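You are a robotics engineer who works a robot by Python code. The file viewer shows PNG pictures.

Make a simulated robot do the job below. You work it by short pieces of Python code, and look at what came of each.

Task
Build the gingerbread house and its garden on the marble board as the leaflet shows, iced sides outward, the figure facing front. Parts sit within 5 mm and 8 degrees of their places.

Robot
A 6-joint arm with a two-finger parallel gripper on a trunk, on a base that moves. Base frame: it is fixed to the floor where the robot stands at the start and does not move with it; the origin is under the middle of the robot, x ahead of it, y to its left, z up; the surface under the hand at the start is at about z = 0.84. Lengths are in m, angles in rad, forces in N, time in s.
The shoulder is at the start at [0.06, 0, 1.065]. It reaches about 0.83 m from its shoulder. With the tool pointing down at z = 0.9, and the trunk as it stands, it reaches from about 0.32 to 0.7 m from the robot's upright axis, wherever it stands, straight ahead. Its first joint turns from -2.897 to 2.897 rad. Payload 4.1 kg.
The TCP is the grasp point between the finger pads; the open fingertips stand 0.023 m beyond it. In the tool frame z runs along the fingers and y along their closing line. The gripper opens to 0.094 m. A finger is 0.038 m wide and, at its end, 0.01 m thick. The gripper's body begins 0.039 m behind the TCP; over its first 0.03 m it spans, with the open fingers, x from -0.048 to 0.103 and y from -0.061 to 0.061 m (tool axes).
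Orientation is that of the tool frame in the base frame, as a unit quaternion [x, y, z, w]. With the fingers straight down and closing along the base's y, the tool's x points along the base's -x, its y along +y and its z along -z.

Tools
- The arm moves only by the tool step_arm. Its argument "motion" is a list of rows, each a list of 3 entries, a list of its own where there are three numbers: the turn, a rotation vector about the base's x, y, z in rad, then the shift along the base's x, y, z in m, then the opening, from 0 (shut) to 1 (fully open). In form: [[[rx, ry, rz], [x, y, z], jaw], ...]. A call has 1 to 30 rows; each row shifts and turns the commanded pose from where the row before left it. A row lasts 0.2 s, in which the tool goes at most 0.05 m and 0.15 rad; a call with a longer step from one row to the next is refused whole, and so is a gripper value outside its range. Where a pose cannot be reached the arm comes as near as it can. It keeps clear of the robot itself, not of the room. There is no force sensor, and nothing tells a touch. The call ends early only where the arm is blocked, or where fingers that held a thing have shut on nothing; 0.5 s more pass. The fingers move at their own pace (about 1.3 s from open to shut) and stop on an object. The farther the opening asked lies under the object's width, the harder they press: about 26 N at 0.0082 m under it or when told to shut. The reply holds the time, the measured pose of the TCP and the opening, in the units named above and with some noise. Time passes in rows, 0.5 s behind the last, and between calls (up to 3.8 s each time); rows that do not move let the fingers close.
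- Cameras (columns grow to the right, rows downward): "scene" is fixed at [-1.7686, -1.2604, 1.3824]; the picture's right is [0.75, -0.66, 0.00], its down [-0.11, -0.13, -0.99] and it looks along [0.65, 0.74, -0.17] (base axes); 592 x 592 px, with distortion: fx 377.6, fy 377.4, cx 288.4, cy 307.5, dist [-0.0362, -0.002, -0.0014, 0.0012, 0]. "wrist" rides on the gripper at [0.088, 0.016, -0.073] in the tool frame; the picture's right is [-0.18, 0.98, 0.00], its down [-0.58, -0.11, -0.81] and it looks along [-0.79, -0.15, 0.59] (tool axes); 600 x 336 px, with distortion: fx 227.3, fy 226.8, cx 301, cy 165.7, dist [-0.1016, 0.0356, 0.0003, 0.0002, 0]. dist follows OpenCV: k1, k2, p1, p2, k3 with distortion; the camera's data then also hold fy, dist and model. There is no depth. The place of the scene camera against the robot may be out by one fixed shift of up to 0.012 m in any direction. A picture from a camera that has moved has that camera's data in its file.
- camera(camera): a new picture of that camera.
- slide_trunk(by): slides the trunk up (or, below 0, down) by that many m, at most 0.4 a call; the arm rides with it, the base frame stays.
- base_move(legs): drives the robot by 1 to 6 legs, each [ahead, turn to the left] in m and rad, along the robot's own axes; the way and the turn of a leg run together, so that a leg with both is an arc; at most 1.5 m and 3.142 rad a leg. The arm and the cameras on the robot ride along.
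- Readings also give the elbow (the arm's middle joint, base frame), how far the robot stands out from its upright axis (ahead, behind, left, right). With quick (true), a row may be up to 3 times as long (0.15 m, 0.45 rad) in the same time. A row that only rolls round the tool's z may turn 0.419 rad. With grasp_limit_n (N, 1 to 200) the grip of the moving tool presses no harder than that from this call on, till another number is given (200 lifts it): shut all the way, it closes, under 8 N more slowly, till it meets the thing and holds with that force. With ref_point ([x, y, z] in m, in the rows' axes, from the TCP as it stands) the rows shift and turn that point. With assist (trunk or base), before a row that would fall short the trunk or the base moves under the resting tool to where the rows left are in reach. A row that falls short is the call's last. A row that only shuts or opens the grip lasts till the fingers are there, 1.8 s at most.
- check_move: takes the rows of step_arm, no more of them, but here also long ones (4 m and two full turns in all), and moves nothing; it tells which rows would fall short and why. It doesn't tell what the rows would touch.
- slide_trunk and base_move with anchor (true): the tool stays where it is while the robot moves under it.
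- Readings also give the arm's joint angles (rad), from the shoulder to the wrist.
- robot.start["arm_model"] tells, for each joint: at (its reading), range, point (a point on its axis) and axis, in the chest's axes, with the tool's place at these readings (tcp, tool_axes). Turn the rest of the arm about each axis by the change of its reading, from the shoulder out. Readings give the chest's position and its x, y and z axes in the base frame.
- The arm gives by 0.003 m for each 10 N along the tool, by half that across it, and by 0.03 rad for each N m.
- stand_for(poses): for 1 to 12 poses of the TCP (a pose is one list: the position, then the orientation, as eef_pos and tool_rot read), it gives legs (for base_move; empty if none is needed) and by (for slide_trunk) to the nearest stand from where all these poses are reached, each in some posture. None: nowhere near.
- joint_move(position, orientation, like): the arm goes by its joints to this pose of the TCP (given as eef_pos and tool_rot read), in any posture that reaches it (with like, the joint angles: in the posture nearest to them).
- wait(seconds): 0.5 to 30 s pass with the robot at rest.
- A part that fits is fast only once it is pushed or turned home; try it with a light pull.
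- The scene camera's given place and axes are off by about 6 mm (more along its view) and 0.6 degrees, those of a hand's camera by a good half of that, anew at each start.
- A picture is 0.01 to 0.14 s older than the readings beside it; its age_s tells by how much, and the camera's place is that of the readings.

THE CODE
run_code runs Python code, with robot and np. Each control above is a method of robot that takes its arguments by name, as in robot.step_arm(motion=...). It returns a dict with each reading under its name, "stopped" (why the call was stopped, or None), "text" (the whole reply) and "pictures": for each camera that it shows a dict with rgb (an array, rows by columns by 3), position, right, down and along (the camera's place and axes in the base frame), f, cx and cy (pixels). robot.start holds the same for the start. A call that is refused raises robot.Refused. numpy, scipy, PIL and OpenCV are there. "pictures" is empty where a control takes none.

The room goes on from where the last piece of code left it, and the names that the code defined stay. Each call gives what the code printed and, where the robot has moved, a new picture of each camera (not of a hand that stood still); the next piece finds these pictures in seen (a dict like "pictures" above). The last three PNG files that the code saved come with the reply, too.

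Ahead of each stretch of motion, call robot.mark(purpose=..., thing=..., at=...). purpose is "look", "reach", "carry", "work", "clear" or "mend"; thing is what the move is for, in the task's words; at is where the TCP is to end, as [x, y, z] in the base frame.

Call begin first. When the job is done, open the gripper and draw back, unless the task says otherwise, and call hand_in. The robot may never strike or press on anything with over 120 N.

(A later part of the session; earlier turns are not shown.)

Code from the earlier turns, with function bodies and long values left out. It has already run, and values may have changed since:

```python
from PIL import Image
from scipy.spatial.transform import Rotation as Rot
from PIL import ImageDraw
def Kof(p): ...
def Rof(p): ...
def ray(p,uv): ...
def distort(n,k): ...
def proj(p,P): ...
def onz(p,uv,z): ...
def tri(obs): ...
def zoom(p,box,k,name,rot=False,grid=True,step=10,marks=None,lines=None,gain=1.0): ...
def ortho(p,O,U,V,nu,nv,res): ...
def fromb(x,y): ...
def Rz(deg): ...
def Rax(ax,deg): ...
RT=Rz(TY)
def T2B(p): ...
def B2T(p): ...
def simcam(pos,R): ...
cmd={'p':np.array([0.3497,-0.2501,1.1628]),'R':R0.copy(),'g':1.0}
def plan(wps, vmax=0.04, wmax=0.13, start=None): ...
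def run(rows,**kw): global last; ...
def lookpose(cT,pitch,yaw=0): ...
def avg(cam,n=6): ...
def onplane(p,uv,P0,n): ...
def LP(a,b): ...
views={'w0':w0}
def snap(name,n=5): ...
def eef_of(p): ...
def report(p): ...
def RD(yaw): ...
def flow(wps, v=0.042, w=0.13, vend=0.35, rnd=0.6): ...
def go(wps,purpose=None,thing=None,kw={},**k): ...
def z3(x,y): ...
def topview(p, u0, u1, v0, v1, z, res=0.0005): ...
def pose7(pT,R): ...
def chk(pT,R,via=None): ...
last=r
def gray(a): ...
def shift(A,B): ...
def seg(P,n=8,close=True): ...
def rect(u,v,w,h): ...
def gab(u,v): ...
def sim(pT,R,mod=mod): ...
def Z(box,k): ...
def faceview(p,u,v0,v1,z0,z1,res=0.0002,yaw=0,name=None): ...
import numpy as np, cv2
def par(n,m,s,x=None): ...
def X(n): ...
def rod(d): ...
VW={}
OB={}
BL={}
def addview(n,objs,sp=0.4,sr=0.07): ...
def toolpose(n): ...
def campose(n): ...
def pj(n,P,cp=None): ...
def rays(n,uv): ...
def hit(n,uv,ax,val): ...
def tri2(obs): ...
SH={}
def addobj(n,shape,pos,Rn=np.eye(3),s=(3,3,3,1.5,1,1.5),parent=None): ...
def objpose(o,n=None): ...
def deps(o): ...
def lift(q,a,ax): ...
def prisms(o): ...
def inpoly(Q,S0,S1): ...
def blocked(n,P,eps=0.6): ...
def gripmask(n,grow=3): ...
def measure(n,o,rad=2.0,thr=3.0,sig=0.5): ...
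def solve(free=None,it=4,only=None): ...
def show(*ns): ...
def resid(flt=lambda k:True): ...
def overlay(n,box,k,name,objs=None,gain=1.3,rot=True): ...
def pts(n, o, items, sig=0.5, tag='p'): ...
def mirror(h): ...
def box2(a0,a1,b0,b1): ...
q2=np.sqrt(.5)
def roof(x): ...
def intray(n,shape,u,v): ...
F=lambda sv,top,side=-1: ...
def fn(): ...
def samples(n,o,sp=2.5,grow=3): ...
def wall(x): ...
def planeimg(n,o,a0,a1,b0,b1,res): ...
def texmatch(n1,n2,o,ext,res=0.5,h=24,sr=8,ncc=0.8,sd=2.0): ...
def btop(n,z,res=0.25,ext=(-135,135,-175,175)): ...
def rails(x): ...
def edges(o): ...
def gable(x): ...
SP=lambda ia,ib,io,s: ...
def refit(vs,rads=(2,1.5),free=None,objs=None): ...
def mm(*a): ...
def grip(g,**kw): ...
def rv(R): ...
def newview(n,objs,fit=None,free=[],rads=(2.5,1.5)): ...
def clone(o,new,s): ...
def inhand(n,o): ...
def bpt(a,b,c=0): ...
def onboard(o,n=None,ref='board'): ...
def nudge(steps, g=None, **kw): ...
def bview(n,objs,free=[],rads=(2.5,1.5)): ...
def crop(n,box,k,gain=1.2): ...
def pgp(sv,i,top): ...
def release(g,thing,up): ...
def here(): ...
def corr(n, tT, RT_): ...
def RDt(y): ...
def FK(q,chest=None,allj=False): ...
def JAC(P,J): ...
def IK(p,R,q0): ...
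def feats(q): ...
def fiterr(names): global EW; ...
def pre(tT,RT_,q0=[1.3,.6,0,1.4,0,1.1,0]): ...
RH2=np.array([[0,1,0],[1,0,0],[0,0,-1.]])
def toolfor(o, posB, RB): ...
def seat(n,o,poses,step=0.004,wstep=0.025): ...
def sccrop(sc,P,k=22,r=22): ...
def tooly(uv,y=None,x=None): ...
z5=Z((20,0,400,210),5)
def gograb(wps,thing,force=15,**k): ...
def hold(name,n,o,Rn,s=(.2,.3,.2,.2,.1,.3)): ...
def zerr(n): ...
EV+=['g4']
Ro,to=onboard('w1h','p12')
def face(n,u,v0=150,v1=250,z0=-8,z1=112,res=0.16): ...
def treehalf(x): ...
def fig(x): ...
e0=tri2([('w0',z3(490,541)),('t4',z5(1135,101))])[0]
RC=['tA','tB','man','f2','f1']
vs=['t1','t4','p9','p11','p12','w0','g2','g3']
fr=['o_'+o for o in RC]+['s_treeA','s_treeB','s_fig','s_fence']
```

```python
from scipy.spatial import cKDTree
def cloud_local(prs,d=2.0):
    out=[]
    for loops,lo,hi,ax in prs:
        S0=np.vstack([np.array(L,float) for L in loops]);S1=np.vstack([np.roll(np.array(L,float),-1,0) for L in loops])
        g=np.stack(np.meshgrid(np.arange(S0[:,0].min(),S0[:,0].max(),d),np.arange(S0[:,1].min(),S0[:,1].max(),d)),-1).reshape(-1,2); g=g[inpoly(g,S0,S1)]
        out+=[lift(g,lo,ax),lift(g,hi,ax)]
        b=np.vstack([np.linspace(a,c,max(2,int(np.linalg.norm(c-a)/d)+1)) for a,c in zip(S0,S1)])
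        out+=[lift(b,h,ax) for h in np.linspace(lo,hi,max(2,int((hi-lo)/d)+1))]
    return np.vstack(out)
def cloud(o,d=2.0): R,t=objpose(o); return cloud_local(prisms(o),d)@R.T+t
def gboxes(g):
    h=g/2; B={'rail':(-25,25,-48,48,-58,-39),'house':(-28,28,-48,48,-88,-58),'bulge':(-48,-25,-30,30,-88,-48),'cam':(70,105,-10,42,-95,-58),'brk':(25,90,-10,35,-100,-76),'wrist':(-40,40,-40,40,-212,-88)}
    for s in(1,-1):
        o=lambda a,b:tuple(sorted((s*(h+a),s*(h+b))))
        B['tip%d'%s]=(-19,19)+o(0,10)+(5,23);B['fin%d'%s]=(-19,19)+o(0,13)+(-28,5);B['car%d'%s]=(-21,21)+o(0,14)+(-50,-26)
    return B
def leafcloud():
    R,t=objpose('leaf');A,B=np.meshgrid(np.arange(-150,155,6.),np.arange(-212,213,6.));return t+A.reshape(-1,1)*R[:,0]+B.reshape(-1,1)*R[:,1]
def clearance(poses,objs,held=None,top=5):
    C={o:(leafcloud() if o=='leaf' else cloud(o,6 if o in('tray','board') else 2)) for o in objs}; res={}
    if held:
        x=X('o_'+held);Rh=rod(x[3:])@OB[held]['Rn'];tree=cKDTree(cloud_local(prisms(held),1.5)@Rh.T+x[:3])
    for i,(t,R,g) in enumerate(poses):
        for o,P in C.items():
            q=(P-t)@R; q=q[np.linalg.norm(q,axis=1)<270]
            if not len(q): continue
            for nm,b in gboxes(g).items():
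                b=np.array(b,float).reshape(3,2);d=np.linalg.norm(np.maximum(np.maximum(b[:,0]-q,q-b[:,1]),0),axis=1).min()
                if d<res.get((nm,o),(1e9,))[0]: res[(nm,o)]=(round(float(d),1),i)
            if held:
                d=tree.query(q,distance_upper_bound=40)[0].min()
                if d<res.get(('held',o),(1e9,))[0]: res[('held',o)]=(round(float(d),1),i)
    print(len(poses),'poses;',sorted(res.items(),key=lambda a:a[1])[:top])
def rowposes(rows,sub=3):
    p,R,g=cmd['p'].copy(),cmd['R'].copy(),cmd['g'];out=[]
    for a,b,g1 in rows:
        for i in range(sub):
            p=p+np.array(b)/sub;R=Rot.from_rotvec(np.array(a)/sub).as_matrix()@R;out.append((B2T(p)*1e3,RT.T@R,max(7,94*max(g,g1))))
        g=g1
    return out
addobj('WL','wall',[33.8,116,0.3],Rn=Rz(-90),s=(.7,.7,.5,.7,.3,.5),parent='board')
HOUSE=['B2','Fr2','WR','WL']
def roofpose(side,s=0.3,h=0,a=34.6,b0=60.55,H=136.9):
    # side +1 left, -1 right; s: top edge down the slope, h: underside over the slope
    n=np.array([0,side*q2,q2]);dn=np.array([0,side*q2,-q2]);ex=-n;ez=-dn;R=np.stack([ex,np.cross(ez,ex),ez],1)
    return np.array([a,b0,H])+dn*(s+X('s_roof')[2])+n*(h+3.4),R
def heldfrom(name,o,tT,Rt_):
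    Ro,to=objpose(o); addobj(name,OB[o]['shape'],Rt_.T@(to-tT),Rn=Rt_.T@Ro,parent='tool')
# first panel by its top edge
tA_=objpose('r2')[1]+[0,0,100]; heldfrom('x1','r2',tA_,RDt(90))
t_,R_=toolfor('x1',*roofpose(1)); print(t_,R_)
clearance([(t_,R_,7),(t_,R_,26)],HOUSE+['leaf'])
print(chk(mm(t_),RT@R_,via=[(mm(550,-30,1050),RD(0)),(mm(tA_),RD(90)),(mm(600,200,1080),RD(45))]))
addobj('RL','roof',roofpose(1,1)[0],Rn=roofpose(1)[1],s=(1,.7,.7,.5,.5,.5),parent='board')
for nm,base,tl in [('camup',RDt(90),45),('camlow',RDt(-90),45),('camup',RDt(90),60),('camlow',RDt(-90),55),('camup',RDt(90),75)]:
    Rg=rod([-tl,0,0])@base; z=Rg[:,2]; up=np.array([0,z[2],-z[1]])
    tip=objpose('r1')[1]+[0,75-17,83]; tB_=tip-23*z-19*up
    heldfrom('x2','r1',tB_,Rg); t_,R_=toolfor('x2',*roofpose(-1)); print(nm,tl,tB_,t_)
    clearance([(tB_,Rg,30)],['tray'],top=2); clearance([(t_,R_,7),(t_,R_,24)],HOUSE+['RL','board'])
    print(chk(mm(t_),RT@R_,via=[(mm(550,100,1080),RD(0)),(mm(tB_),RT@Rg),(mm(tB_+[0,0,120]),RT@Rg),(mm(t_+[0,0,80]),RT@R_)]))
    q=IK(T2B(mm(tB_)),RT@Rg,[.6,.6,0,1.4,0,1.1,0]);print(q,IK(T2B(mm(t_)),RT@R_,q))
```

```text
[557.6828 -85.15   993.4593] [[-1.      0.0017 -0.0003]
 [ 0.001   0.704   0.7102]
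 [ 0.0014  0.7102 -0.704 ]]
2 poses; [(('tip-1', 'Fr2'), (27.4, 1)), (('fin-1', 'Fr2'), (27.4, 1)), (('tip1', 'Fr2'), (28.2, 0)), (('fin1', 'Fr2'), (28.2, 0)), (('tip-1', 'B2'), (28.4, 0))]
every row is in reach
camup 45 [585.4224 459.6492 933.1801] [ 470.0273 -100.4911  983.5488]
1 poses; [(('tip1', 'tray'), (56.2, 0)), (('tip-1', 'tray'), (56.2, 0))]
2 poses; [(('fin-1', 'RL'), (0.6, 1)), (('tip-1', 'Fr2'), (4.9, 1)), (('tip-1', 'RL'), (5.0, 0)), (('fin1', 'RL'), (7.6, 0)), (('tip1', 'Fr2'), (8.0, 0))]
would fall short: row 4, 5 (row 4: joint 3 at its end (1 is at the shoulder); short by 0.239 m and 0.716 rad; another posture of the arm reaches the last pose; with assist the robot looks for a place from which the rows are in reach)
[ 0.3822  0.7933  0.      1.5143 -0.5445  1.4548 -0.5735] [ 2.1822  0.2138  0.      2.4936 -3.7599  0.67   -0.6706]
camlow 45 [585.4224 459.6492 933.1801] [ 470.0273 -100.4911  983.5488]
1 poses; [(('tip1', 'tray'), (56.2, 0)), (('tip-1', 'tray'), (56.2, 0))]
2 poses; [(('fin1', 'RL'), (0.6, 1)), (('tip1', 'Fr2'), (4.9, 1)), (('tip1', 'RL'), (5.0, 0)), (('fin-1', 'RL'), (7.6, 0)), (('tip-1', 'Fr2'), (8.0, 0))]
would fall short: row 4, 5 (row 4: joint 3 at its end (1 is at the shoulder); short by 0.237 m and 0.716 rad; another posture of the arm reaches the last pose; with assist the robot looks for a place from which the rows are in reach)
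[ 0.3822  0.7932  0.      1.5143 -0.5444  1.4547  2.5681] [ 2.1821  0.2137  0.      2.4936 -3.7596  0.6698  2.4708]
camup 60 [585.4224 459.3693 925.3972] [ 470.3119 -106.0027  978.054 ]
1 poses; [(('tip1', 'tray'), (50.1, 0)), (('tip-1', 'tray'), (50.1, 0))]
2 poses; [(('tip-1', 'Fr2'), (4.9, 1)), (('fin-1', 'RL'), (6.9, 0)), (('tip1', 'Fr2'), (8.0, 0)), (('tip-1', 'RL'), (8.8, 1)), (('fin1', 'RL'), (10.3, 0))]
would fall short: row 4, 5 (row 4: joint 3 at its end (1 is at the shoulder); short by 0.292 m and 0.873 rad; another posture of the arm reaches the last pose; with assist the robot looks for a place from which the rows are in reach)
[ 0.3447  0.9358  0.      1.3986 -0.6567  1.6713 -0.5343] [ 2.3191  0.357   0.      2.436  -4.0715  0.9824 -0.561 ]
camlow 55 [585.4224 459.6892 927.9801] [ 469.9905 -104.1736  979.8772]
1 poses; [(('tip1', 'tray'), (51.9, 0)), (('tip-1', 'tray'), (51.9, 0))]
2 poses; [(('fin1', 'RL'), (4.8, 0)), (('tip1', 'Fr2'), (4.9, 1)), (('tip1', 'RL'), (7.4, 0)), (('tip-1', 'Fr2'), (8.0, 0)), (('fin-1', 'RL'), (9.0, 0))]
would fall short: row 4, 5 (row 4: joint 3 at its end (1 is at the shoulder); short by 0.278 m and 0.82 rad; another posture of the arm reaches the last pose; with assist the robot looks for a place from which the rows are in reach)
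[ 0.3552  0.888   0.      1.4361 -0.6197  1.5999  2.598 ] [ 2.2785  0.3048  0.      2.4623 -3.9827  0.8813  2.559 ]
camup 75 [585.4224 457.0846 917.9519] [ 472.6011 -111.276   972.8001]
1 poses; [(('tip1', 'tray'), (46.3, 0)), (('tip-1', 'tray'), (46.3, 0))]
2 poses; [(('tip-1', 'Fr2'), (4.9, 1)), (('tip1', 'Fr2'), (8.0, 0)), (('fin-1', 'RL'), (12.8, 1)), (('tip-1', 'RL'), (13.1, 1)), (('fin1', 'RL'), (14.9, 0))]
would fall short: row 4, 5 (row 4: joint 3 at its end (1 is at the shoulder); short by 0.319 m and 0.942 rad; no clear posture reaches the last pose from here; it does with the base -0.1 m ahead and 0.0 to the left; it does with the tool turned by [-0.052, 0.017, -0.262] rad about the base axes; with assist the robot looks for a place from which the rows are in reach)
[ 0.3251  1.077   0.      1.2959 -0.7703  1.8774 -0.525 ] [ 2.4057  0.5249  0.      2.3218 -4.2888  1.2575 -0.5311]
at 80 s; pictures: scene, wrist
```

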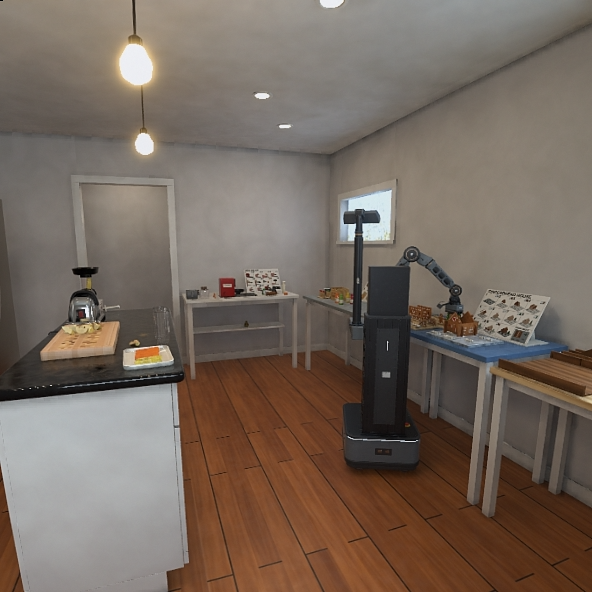

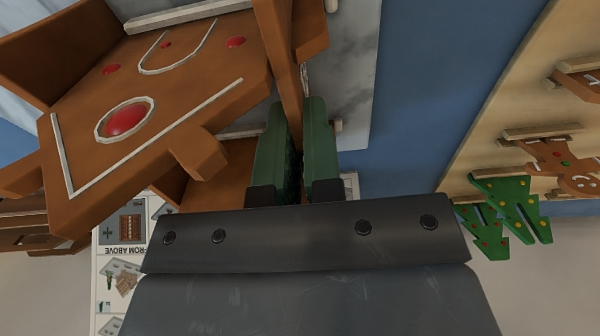

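```python
tA_=objpose('r2')[1]+[0,0,100]; heldfrom('x1','r2',tA_,RDt(-90))
t_,R_=toolfor('x1',*roofpose(-1)); print(t_)
clearance([(t_,R_,7),(t_,R_,26)],HOUSE+['leaf'],top=2)
print(chk(mm(t_),RT@R_,via=[(mm(550,-30,1050),RD(0)),(mm(tA_),RD(-90)),(mm(600,200,1080),RD(-45))]),IK(T2B(mm(t_)),RT@R_,[1.6,.6,0,1.4,0,1.1,0]))
addobj('RR','roof',roofpose(-1,1)[0],Rn=roofpose(-1)[1],s=(1,.7,.7,.5,.5,.5),parent='board')
for nm,base,tl in [('camup',RDt(-90),50),('camup',RDt(-90),55),('camlow',RDt(90),50),('camup',RDt(-90),62)]:
    Rg=rod([tl,0,0])@base; z=Rg[:,2]; up=np.array([0,-z[2],z[1]])
    tip=objpose('r1')[1]+[0,-75+17,81]; tB_=tip-23*z-19*up
    heldfrom('x2','r1',tB_,Rg); t_,R_=toolfor('x2',*roofpose(1)); print(nm,tl,tB_,t_)
    clearance([(tB_,Rg,30)],['tray']+RC,top=3); clearance([(t_,R_,7),(t_,R_,24)],HOUSE+['RR','board'],top=3)
    print(chk(mm(t_),RT@R_,via=[(mm(550,100,1080),RD(0)),(mm(tB_),RT@Rg),(mm(tB_+[0,0,120]),RT@Rg),(mm(t_+[0,50,50]),RT@R_)]))
    q=IK(T2B(mm(tB_)),RT@Rg,[1.3,.6,0,1.4,0.5,1.1,0]);print(q,IK(T2B(mm(t_)),RT@R_,q))
```

```text
[557.7492 -90.2868 993.4593]
2 poses; [(('tip1', 'Fr2'), (27.5, 0)), (('fin1', 'Fr2'), (27.6, 0))]
every row is in reach [ 1.6366  0.3707  0.      2.0314 -1.2268  0.7242  0.4681]
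camup 50 [585.4224 284.1187 928.581 ] [469.8716 -71.6171 980.5221]
1 poses; [(('bulge', 'f2'), (33.4, 0)), (('house', 'man'), (36.7, 0)), (('rail', 'man'), (39.0, 0))]
2 poses; [(('fin1', 'RR'), (4.3, 1)), (('tip1', 'Fr2'), (4.9, 0)), (('tip-1', 'Fr2'), (8.1, 0))]
every row is in reach
[1.3421 0.5269 0.     2.0928 1.0257 1.0705 0.5901] [2.3823 0.5041 0.     2.0464 1.1336 1.293  1.5219]
camup 55 [585.4224 284.2123 925.9801] [469.9636 -69.7753 978.6856]
1 poses; [(('bulge', 'f2'), (24.9, 0)), (('house', 'man'), (31.3, 0)), (('rail', 'man'), (33.8, 0))]
2 poses; [(('tip1', 'Fr2'), (4.9, 0)), (('fin1', 'RR'), (6.5, 1)), (('tip-1', 'Fr2'), (8.1, 0))]
every row is in reach
[1.3655 0.5711 0.     2.0809 1.0741 1.1383 0.529 ] [2.3964 0.5045 0.     2.0952 1.2262 1.2887 1.4465]
camlow 50 [585.4224 284.1187 928.581 ] [469.8716 -71.6171 980.5221]
1 poses; [(('cam', 'f2'), (0.0, 0)), (('brk', 'f2'), (19.6, 0)), (('cam', 'f1'), (28.4, 0))]
2 poses; [(('fin-1', 'RR'), (4.3, 1)), (('tip-1', 'Fr2'), (4.9, 0)), (('tip1', 'Fr2'), (8.1, 0))]
every row is in reach
[ 1.3421  0.5269  0.      2.0928  1.0256  1.0704 -2.5514] [ 2.3823  0.5041  0.      2.0464  1.1334  1.293  -1.6196]
camup 62 [585.4224 284.7229 922.3735] [470.4721 -67.2215 976.1385]
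1 poses; [(('bulge', 'f2'), (13.0, 0)), (('house', 'man'), (25.2, 0)), (('rail', 'man'), (28.6, 0))]
2 poses; [(('tip1', 'Fr2'), (4.9, 0)), (('tip-1', 'Fr2'), (8.1, 0)), (('fin1', 'RR'), (9.5, 0))]
would fall short: row 5 (row 5: the arm would meet the robot's body; short by 0.064 m and 0.0 rad; no clear posture reaches the last pose from here; it does with the base -0.1 m ahead and 0.0 to the left; it does with the tool turned by [-0.052, 0.192, -0.157] rad about the base axes; with assist the robot looks for a place from which the rows are in reach)
[1.3923 0.6369 0.     2.0607 1.1311 1.2362 0.4558] [2.4112 0.5122 0.     2.1601 1.3588 1.2975 1.3374]
at 80 s; pictures: scene, wrist
```

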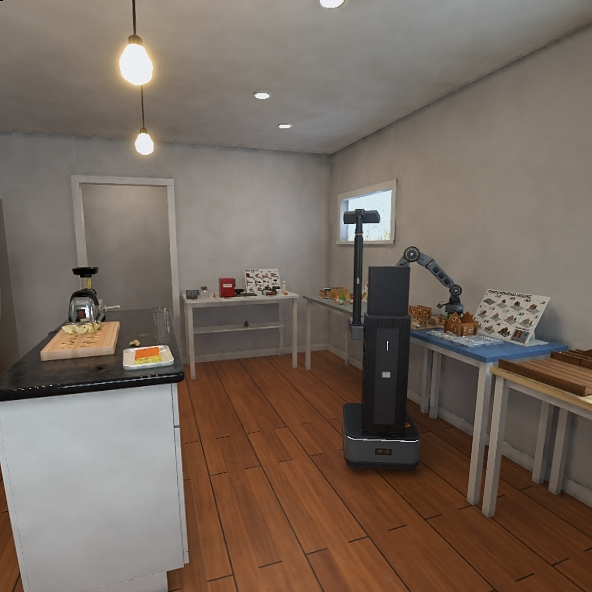

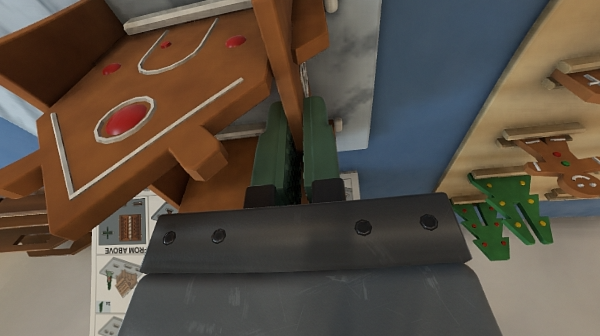

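```python
EV+=['p11','p12']; fiterr(EV)
release(0.3,'side wall',(0,0,90))
p,R=pre(objpose('r2')[1]+[0,0,98],RDt(-90))
h=here()
wps=[(mm(h+[0,0,70]),None,0.3),(mm(h+[10,80,95]),RD(-8),0.3),(p+[-.005,-.03,0.075],R,0.3),(p+[0,0,0.045],R,0.3),(p,R,0.3,0.025)]
clearance(rowposes(flow(wps)),HOUSE+RC+['r1','r2'])
r=gograb(wps,'roof panel',force=20)
```

```text
t 80.7 T pos [ 0.5507 -0.0323  0.9378] err mm [1.  0.1 0.8] rot err deg [-0.05  0.08  0.52] grip 0.0282 stopped None
57 poses; [(('fin1', 'r2'), (9.6, 54)), (('tip1', 'r2'), (9.6, 56)), (('tip1', 'WL'), (10.6, 0)), (('tip-1', 'WL'), (10.8, 0)), (('tip-1', 'r2'), (11.5, 53))]
19 rows
t 86.4 T pos [0.66   0.3719 0.9465] err mm [1.7 0.9 1.5] rot err deg [0.24 0.2  0.38] grip 0.0067 stopped None
at 86 s; pictures: scene, wrist
```

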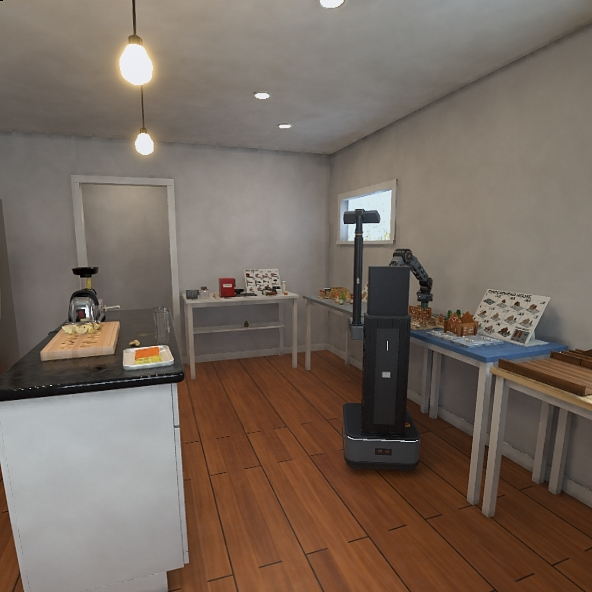

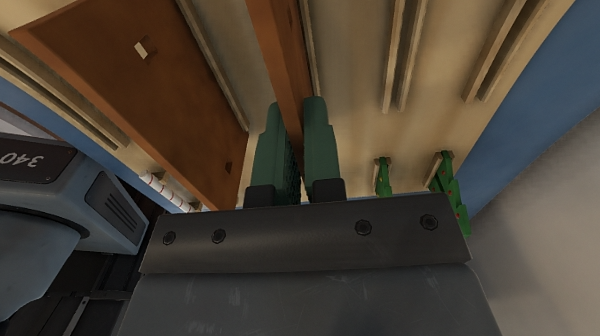

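```python
clone('r2','r2b',(.7,.2,.1,.03,.7,.7))
newview('g5',['tray','r2b','r1']+RC,free=['o_r2b'])
Rh,th=inhand('g5','r2b'); print(rv(Rh@RH2.T),th, inhand('g5','r2')[1])
overlay('g5',(60,0,560,210),4,'a.png')
hold('r2h','g5','r2b',RH2,s=(.2,1,.2,1,.1,.3)); EV+=['g5']; fiterr(EV)
q0=[1.64,.37,0,2.03,-1.2,.72,.47]
p,R=pre(*toolfor('r2h',*roofpose(-1,h=24)),q0=q0)
h=here()
wps=[(mm(h+[0,0,30]),None,0,0.03),(mm(h+[0,-10,125]),None,0),(mm(635,240,1085),RD(-65),0),(p+[0,-0.01,0.075],R,0),(p+[0,-0.018,0.025],R,0,0.03),(p,R,0,0.02)]
rows=flow(wps);clearance(rowposes(rows),HOUSE+RC+['r1','leaf'],held='r2h');print(robot.check_move(motion=rows)['text'])
```

```text
g5 tool [659.12 371.97 946.82] vs cmd [0.9  0.95 1.79] [0.24 0.24 0.24]
v_g5 [ 0.18 -0.03  0.06  0.01  0.01 -0.1 ] +- [0.12 0.05 0.09 0.05 0.03 0.03]
o_r2b [37.52 75.18 -0.04 -0.02 -0.34 -0.24] +- [0.28 0.19 0.1  0.03 0.14 0.24]
g5/tray 116 0.08; g5/r2b 48 0.23; g5/r1 208 0.22; g5/tA 27 0.27; g5/tB 66 0.18
[-0.4003 -0.1832  0.0158] [-0.1695  0.5807 99.5182] [-0.2708  0.6271 99.4964]
66 poses; [(('held', 'Fr2'), (7.2, 47)), (('held', 'B2'), (10.9, 65)), (('held', 'WR'), (24.9, 65)), (('tip1', 'Fr2'), (28.8, 65)), (('fin1', 'Fr2'), (29.2, 65))]
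every row is in reach
at 86 s; pictures: scene, wrist, a.png
```

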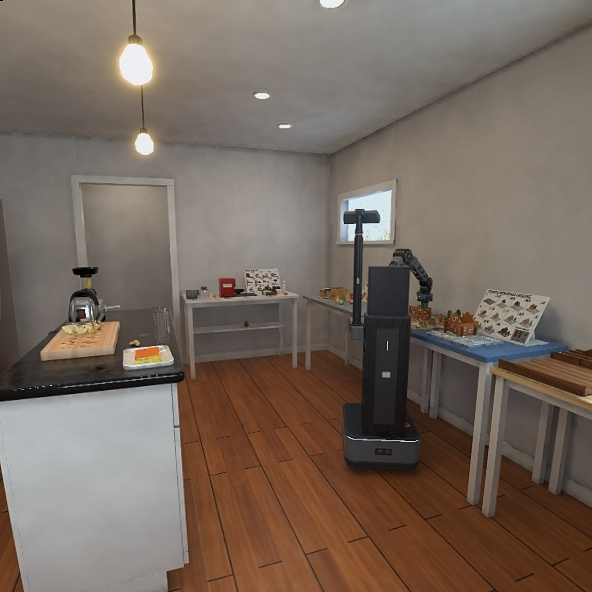

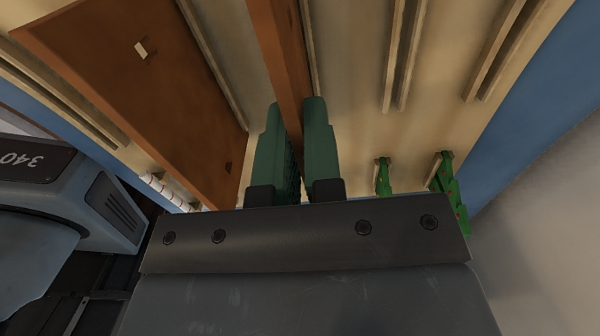

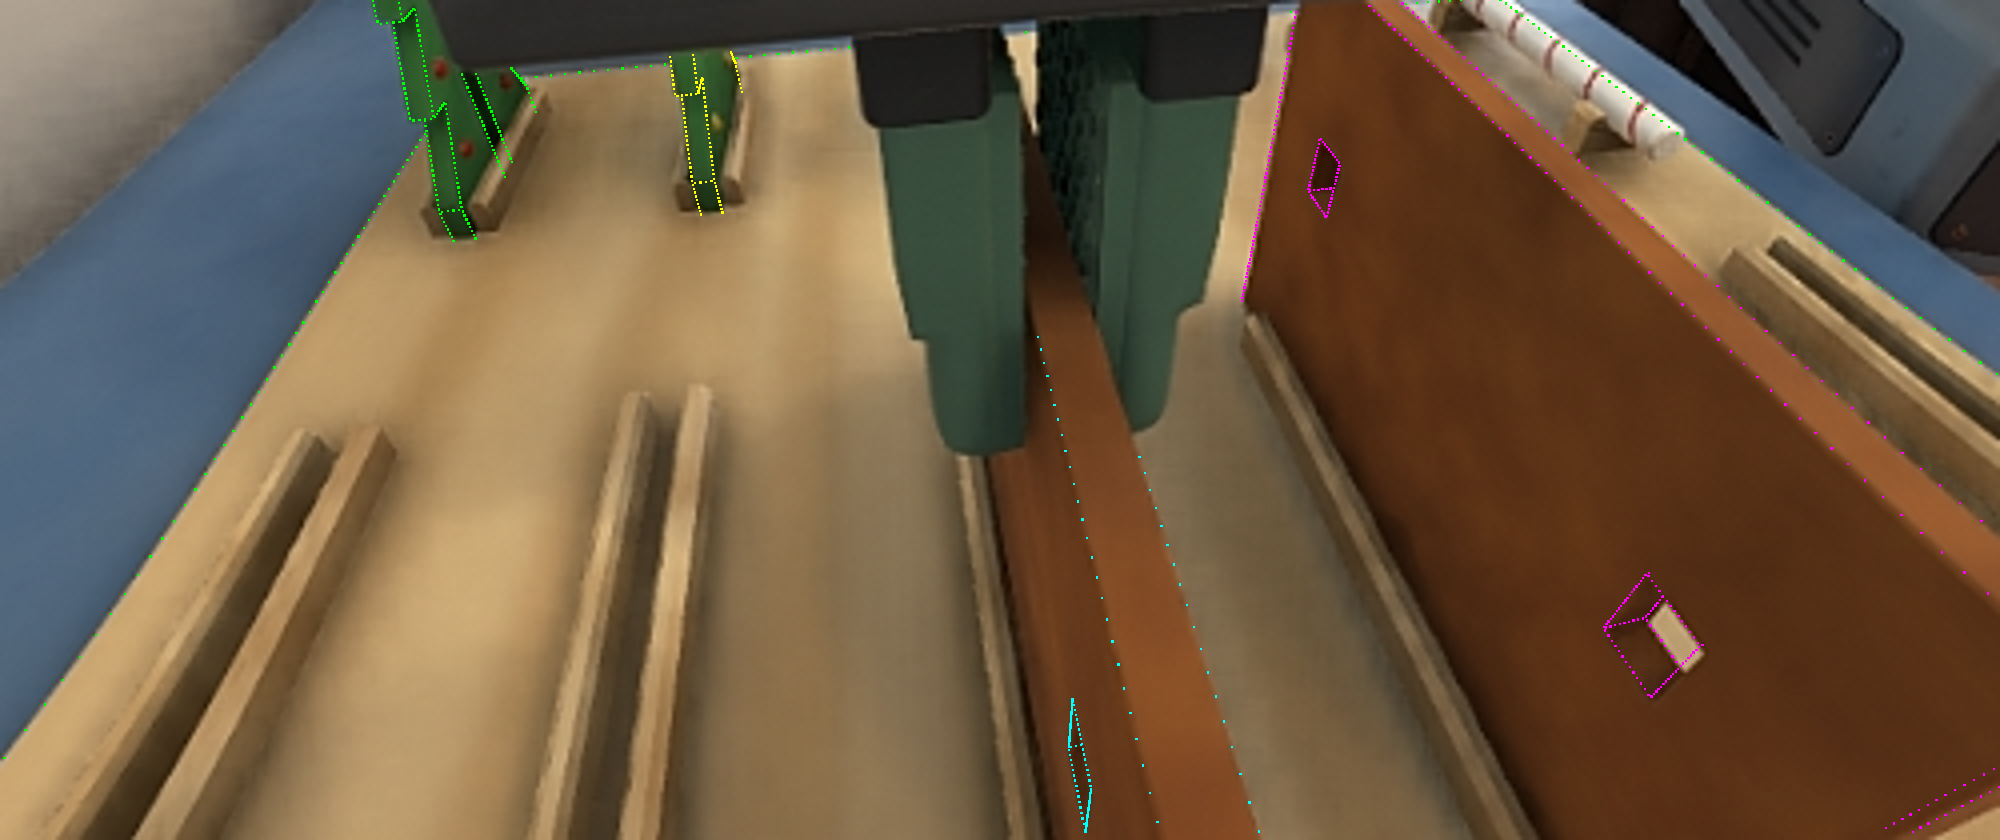

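```python
wps=[(mm(h+[0,0,30]),None,0,0.03),(mm(h+[0,-10,125]),None,0),(mm(635,240,1105),RD(-65),0),(p+[0,0.0,0.097],R,0),(p+[0,-0.018,0.025],R,0,0.03),(p,R,0,0.02)]
rows=flow(wps);clearance(rowposes(rows)[:-12],HOUSE+RC+['r1','leaf'],held='r2h')
r=go(wps,'carry','roof panel')
```

```text
57 poses; [(('held', 'Fr2'), (29.5, 47)), (('held', 'B2'), (34.8, 46)), (('rail', 'r1'), (45.9, 0)), (('fin-1', 'r1'), (53.0, 1)), (('tip-1', 'r1'), (56.0, 2))]
23 rows
t 91.4 T pos [ 0.5579 -0.1086  1.0122] err mm [ 0.6 -0.1  1.5] rot err deg [-0.37  0.28  0.21] grip 0.0066 stopped None
at 91 s; pictures: scene, wrist
```

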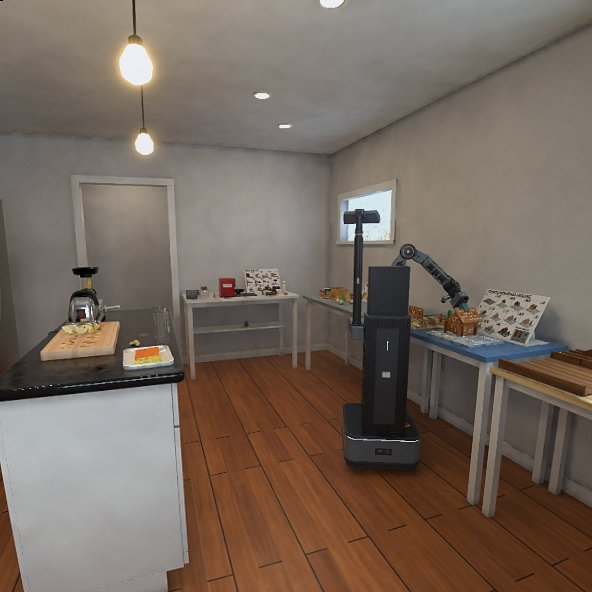

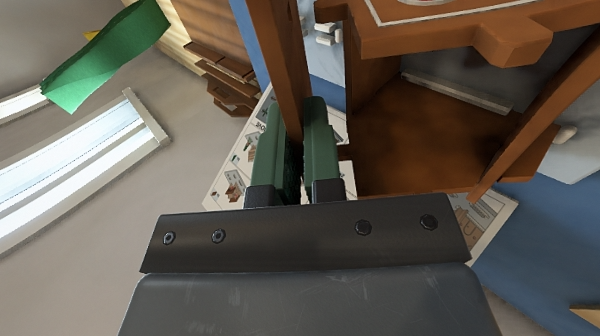

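```python
solve(free=['o_B2','o_Fr2']); show('o_B2','o_Fr2')
clone('B2','B3',(.4,.4,.2,.05,.6,.3));clone('Fr2','Fr3',(.4,.4,.2,.05,.6,.3))
HOUSE=['B3','Fr3','WR','WL']
bview('q1',['board','rails','r2h','tray']+HOUSE+RC,free=['o_Fr3','o_B3','o_r2h','o_WL'],rads=(3,2,1.5)); views['q1']['q']=last['joint angles']
def roofrel(o,n,side):
    Ro,to=onboard(o,n); p0,R0_=roofpose(side,s=0); x=X('s_roof'); g=X('s_gable'); out=[]
    for G in HOUSE[:2]:
        Rg,tg=onboard(G); best=None
        s_=(g[6]+g[7])/2;h_=10
        pegs=[tg+Rg@[0,sv*(s_+h_)*q2,g[2]-(s_-h_)*q2] for sv in(1,-1)]; pg=max(pegs,key=lambda a:a[1]*side)
        holes=[to+Ro@[x[0]/2,sv*x[3],(x[5]+x[6])/2] for sv in(1,-1)]; ho=min(holes,key=lambda a:abs(a[0]-pg[0]))
        d=ho-pg; print(G,'peg',pg.round(2),'hole-peg: a %.2f s %.2f h %.2f'%(d[0],d@[0,side*q2,-q2],d@[0,side*q2,q2]+h_)); out.append(pg)
    print('rot',rv(Ro@R0_.T).round(2)); return np.mean(out,0)
pgm=roofrel('r2h','q1',-1)
overlay('q1',(200,0,600,210),5,'a.png')
```

```text
o_B2 [84.51 60.49  0.27  0.04  0.37  0.17] +- [0.26 0.12 0.09 0.05 0.17 0.19]
o_Fr2 [-15.24  60.68   0.71   0.09   0.01   0.36] +- [0.13 0.11 0.08 0.04 0.07 0.04]
q1 tool [ 558.87 -108.59 1012.26] vs cmd [ 1.66 -0.12  1.53] [-0.41  0.25  0.24]
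v_q1 [ 0.79  0.52  0.16  0.02 -0.    0.09] +- [0.16 0.12 0.11 0.02 0.03 0.03]
o_Fr3 [-14.99  59.98   0.95   0.09  -0.05   0.52] +- [0.25 0.15 0.14 0.05 0.12 0.06]
o_B3 [84.55 61.    0.27  0.03  0.27  0.33] +- [0.32 0.11 0.18 0.05 0.23 0.16]
o_r2h [-0.1   0.28 99.61 -0.21 -0.23  0.09] +- [0.18 0.12 0.19 0.1  0.09 0.16]
o_WL [ 34.01 115.72   0.59  -0.25  -0.05   0.77] +- [0.56 0.23 0.4  0.17 0.3  0.12]
l2/q1/leaf 46 0.04; q1/board 28 0.10; q1/r2h 83 0.21; q1/tray 9 0.21; q1/B3 109 0.18; q1/Fr3 253 0.31; q1/WR 110 0.35; q1/WL 120 0.17
B3 peg [ 85.3   25.1  115.43] hole-peg: a 0.12 s -0.26 h 26.58
Fr3 peg [-14.77  23.96 116.07] hole-peg: a 0.27 s -0.57 h 25.13
rot [-0.61 -0.09 -0.06]
at 91 s; pictures: a.png
```

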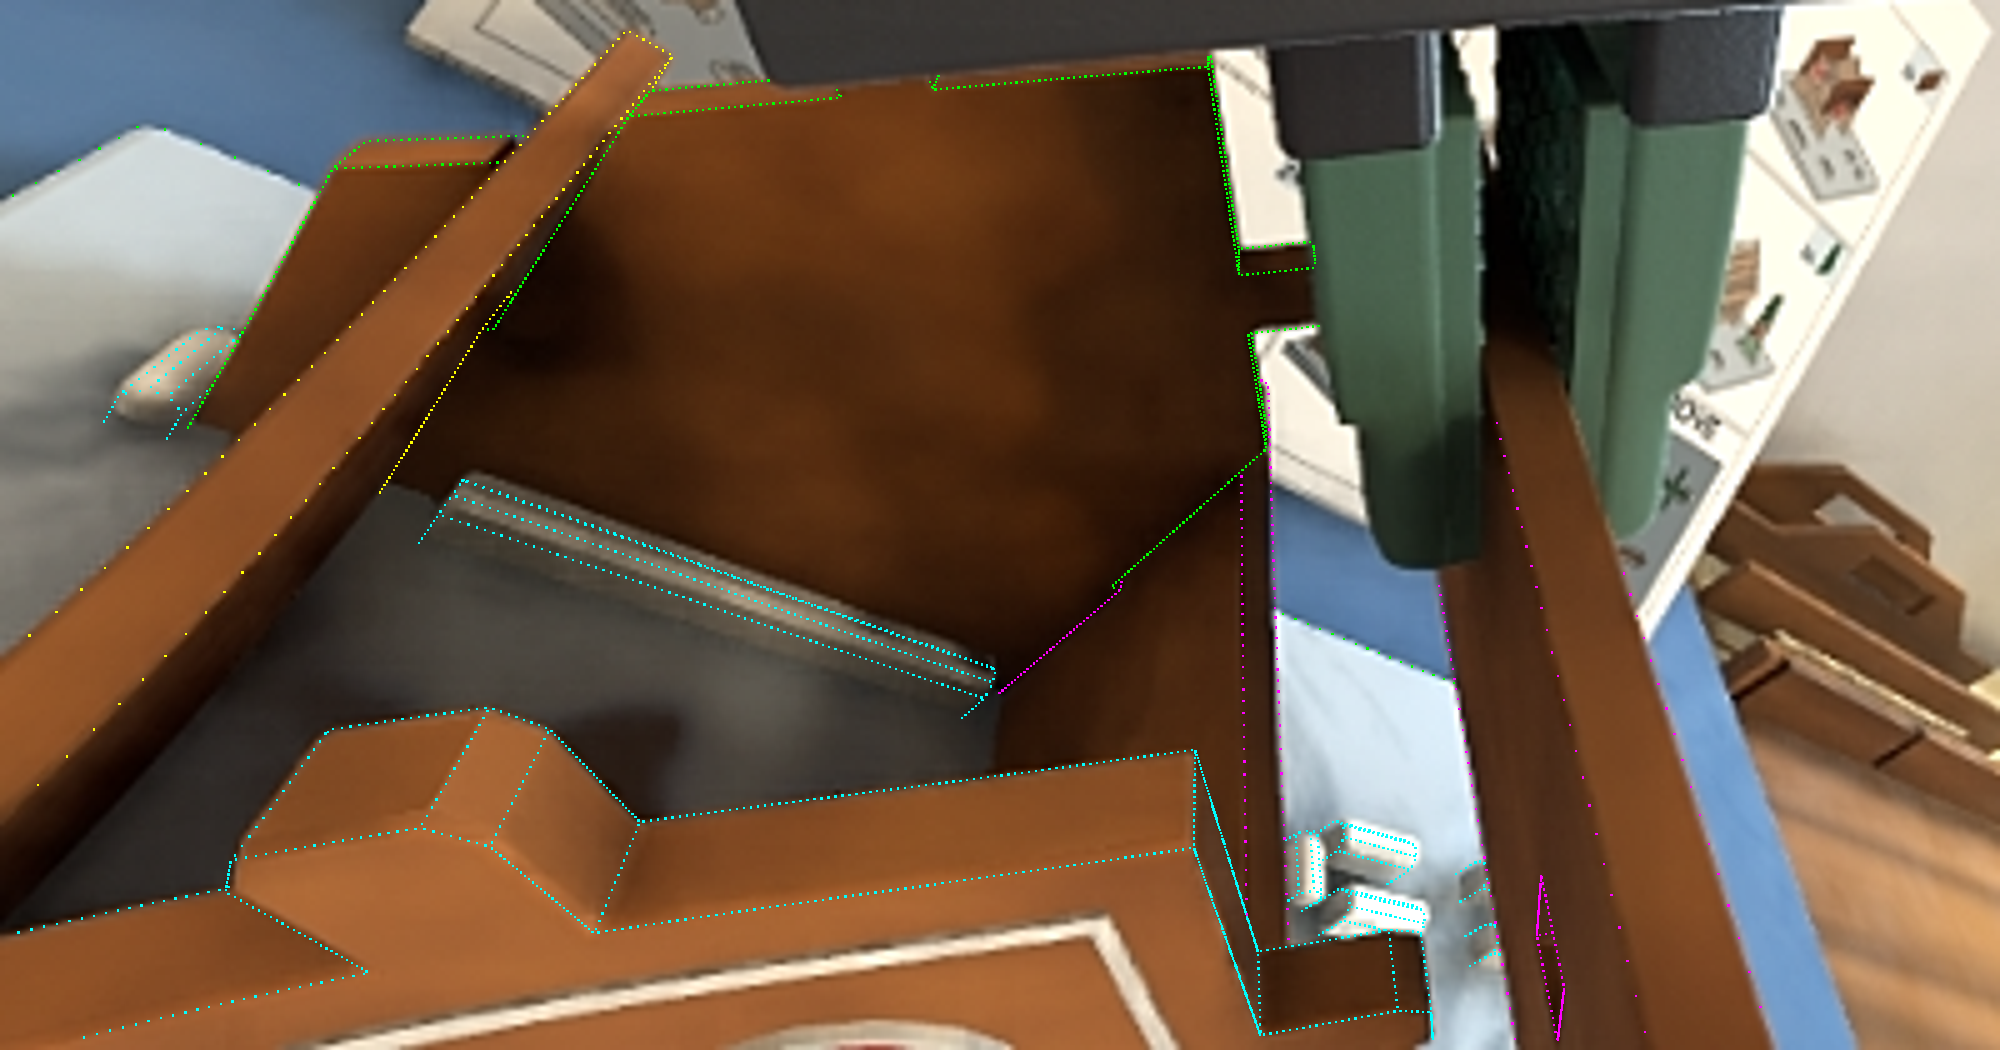

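```python
def roofat(pg,side,h,ds=0,da=0,twist=0):
    x=X('s_roof');n=np.array([0,side*q2,q2]);dn=np.array([0,side*q2,-q2]);R=rod(np.array([0,0,1])*twist)@roofpose(side)[1]
    return pg+n*(h-10)+dn*ds+[da,0,0]-R@[x[0]/2,0,(x[5]+x[6])/2],R
robot.mark(purpose='carry',thing='roof panel',at=T2B(mm(toolfor('r2h',*roofat(pgm,-1,0))[0])).round(4).tolist())
r=seat('q1','r2h',[roofat(pgm,-1,20,twist=-.4),roofat(pgm,-1,8.5,twist=-.4)],step=0.005)
e=zerr('q1'); print(e,e@[0,-q2,q2])
if e@[0,-q2,q2]<2:
    r=seat('q1','r2h',[roofat(pgm,-1,0.6,ds=.4,twist=-.4)],step=0.004); print(zerr('q1'))
```

```text
t 92.9 T pos [ 0.5591 -0.0977  1.0002] err mm [ 1.8 -0.8  1.8] rot err deg [-0.15  0.48  0.26] grip 0.0066 stopped None
[ 0.1888 -0.7177  0.2305] 0.6704771097588864
t 93.7 T pos [ 0.5576 -0.0926  0.9944] err mm [ 0.4 -1.1  1.8] rot err deg [-0.17  0.33  0.18] grip 0.0066 stopped None
[-1.2512 -0.9897  0.2995]
at 94 s; pictures: scene, wrist
```

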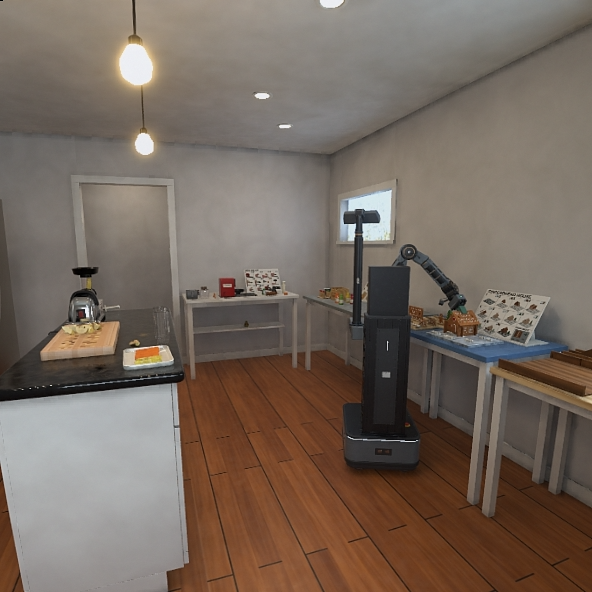

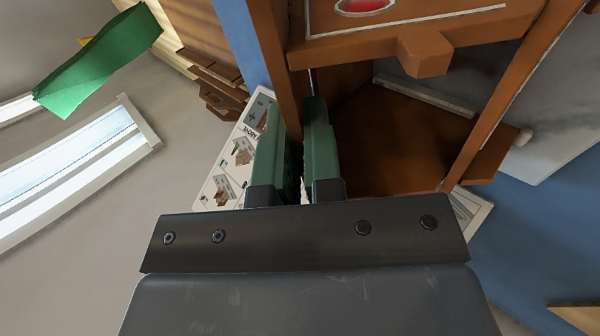

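```python
clone('r2h','r2h2',(.3,1,.3,1,.2,.5))
bview('q2',['board','rails','r2h2']+HOUSE,free=['o_r2h2']); views['q2']['q']=last['joint angles']
roofrel('r2h2','q2',-1)
overlay('q2',(200,0,600,210),5,'a.png')
```

```text
q2 tool [558.41 -92.55 994.92] vs cmd [ 1.21 -1.03  2.35] [-0.08  0.37  0.2 ]
v_q2 [ 0.81  0.11 -0.01  0.18 -0.02  0.06] +- [0.04 0.04 0.06 0.02 0.03 0.01]
o_r2h2 [-0.04  0.23 99.78 -0.25 -0.33  0.16] +- [0.27 0.13 0.28 0.14 0.17 0.17]
l1/q2/leaf 18 0.09; l2/q2/leaf 62 0.05; q2/board 25 0.21; q2/r2h2 53 0.19; q2/B3 54 0.43; q2/Fr3 258 0.38; q2/WR 35 0.74; q2/WL 116 0.80
B3 peg [ 85.3   25.1  115.43] hole-peg: a -0.77 s 1.05 h 2.57
Fr3 peg [-14.77  23.96 116.07] hole-peg: a -0.62 s 0.16 h 0.81
rot [ 0.37  0.01 -0.42]
at 94 s; pictures: a.png
```

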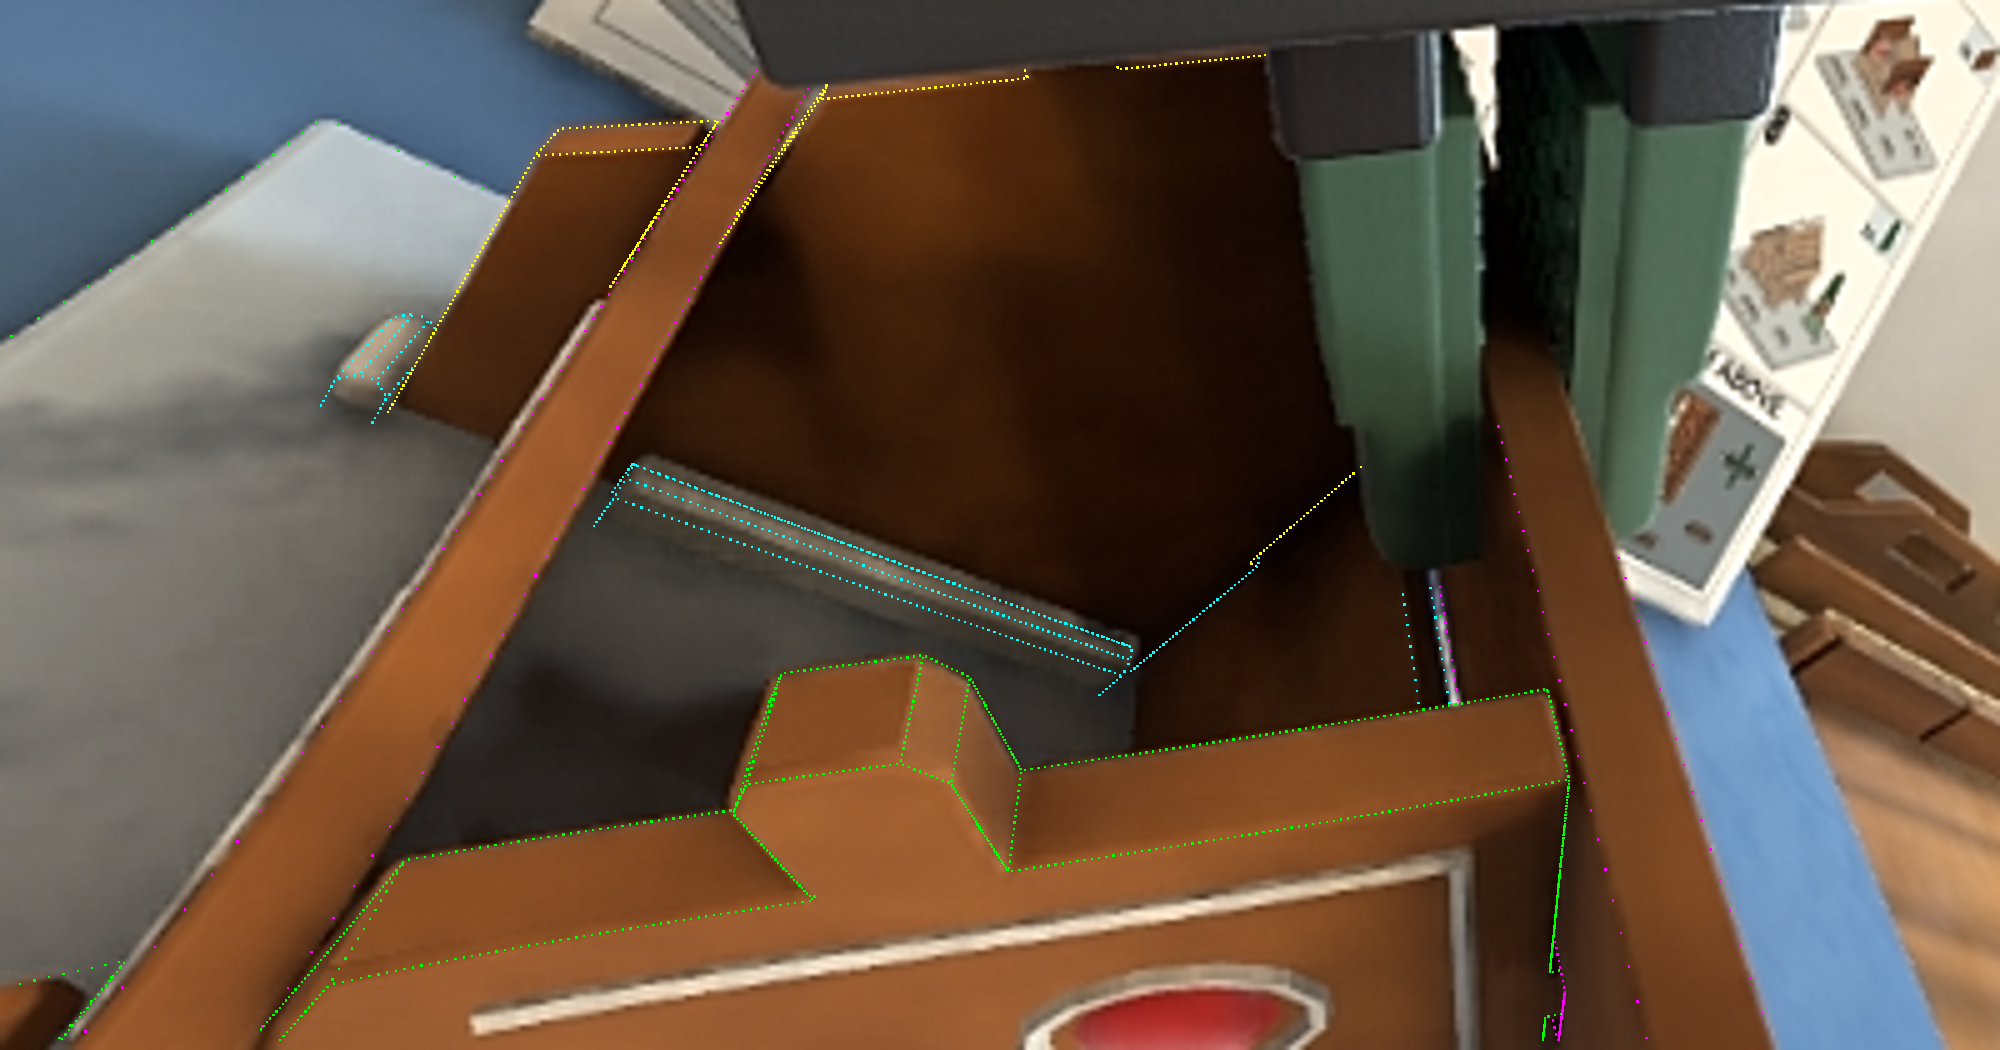

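```python
for k in [k for k in BL if k[0]=='e' and k[1]=='q2' and k[2] not in('board',)]: del BL[k]
EV+=['q1','q2']; fiterr(EV)
tl=50; Rg=rod([tl,0,0])@RDt(-90); z=Rg[:,2]; up=np.array([0,-z[2],z[1]])
tB_=objpose('r1')[1]+[0,-75+17.5,81]-23*z-19*up; qg=[1.34,.53,0,2.09,1.03,1.07,.59]
p,R=pre(tB_-30*z,Rg,q0=qg)
release(0.28,'roof panel',(0,45,45))
h=here()
wps=[(mm(h+[0,42,42]),None,0.28,0.03),(mm(570,130,1060),RD(-45),0.3),(p+mm(-25*z)+[0,0,0.025],R,0.32),(p,R,0.32,0.025)]
rows=flow(wps);clearance(rowposes(rows),HOUSE+RC+['r1','RR','leaf','tray'],top=8);print(robot.check_move(motion=rows)['text'])
```

```text
t 94.5 T pos [ 0.5577 -0.0928  0.9942] err mm [ 0.5 -1.3  1.6] rot err deg [-0.17  0.33  0.18] grip 0.0265 stopped None
69 poses; [(('tip-1', 'RR'), (9.2, 3)), (('fin-1', 'RR'), (9.4, 0)), (('fin1', 'RR'), (9.9, 0)), (('tip1', 'RR'), (9.9, 2)), (('tip1', 'r1'), (12.1, 68)), (('tip-1', 'r1'), (14.8, 68)), (('fin1', 'r1'), (24.9, 68)), (('fin-1', 'r1'), (26.3, 68))]
every row is in reach
at 95 s; pictures: scene, wrist
```

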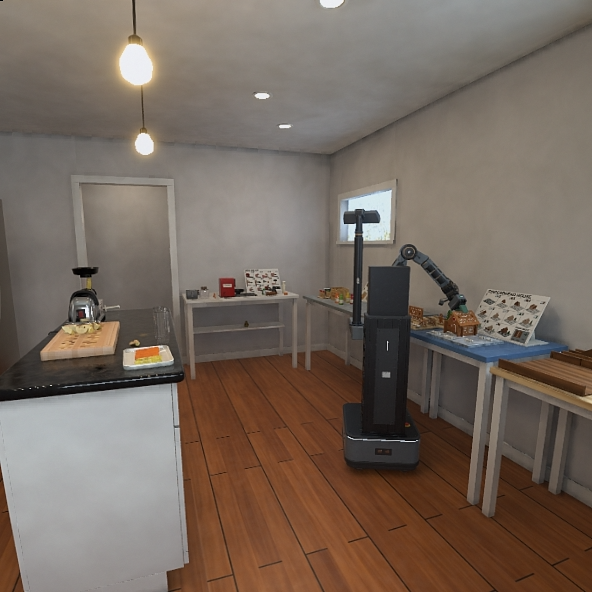

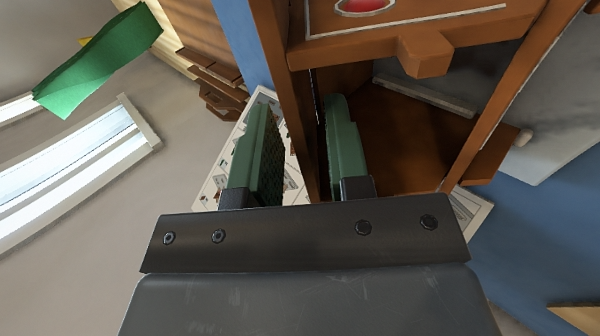

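```python
snap('q3'); 
r=go(wps,'reach','roof panel')
```

```text
23 rows
t 99.5 T pos [0.5863 0.2594 0.9482] err mm [ 2.7 -1.2  1.8] rot err deg [ 0.06 -0.2   0.68] grip 0.0294 stopped None
at 100 s; pictures: scene, wrist
```

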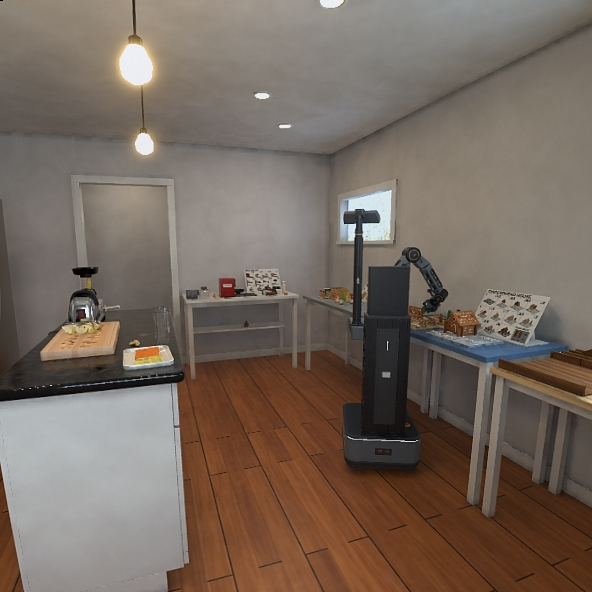

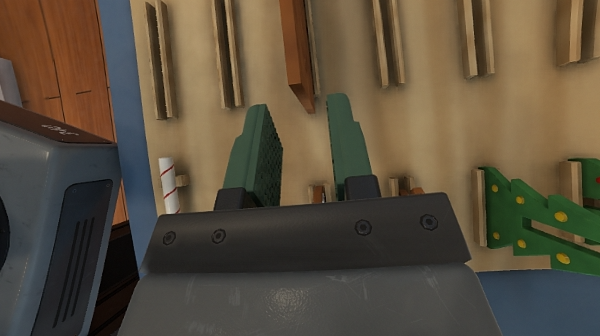

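```python
newview('t5',['tray','r1']+RC); views['t5']['q']=last['joint angles']; print(tB_-30*z)
VW['t5']['objs'].append('stick'); X('o_stick')[:3]=[-184.5,-94.5,17.5]
overlay('t5',(20,0,560,210),3,'a.png')
```

```text
t5 tool [585.25 260.34 948.42] vs cmd [ 1.6  -0.27  2.  ] [ 0.11 -0.06  0.71]
v_t5 [-0.3  -0.41 -0.26 -0.01  0.12  0.03] +- [0.06 0.09 0.1  0.05 0.03 0.03]
t5/tray 69 0.16; t5/r1 161 0.14; t5/tA 159 0.17; t5/tB 20 0.41; t5/man 4 0.22; t5/f2 27 0.50
[585.4224 261.6374 947.8646]
at 100 s; pictures: a.png
```

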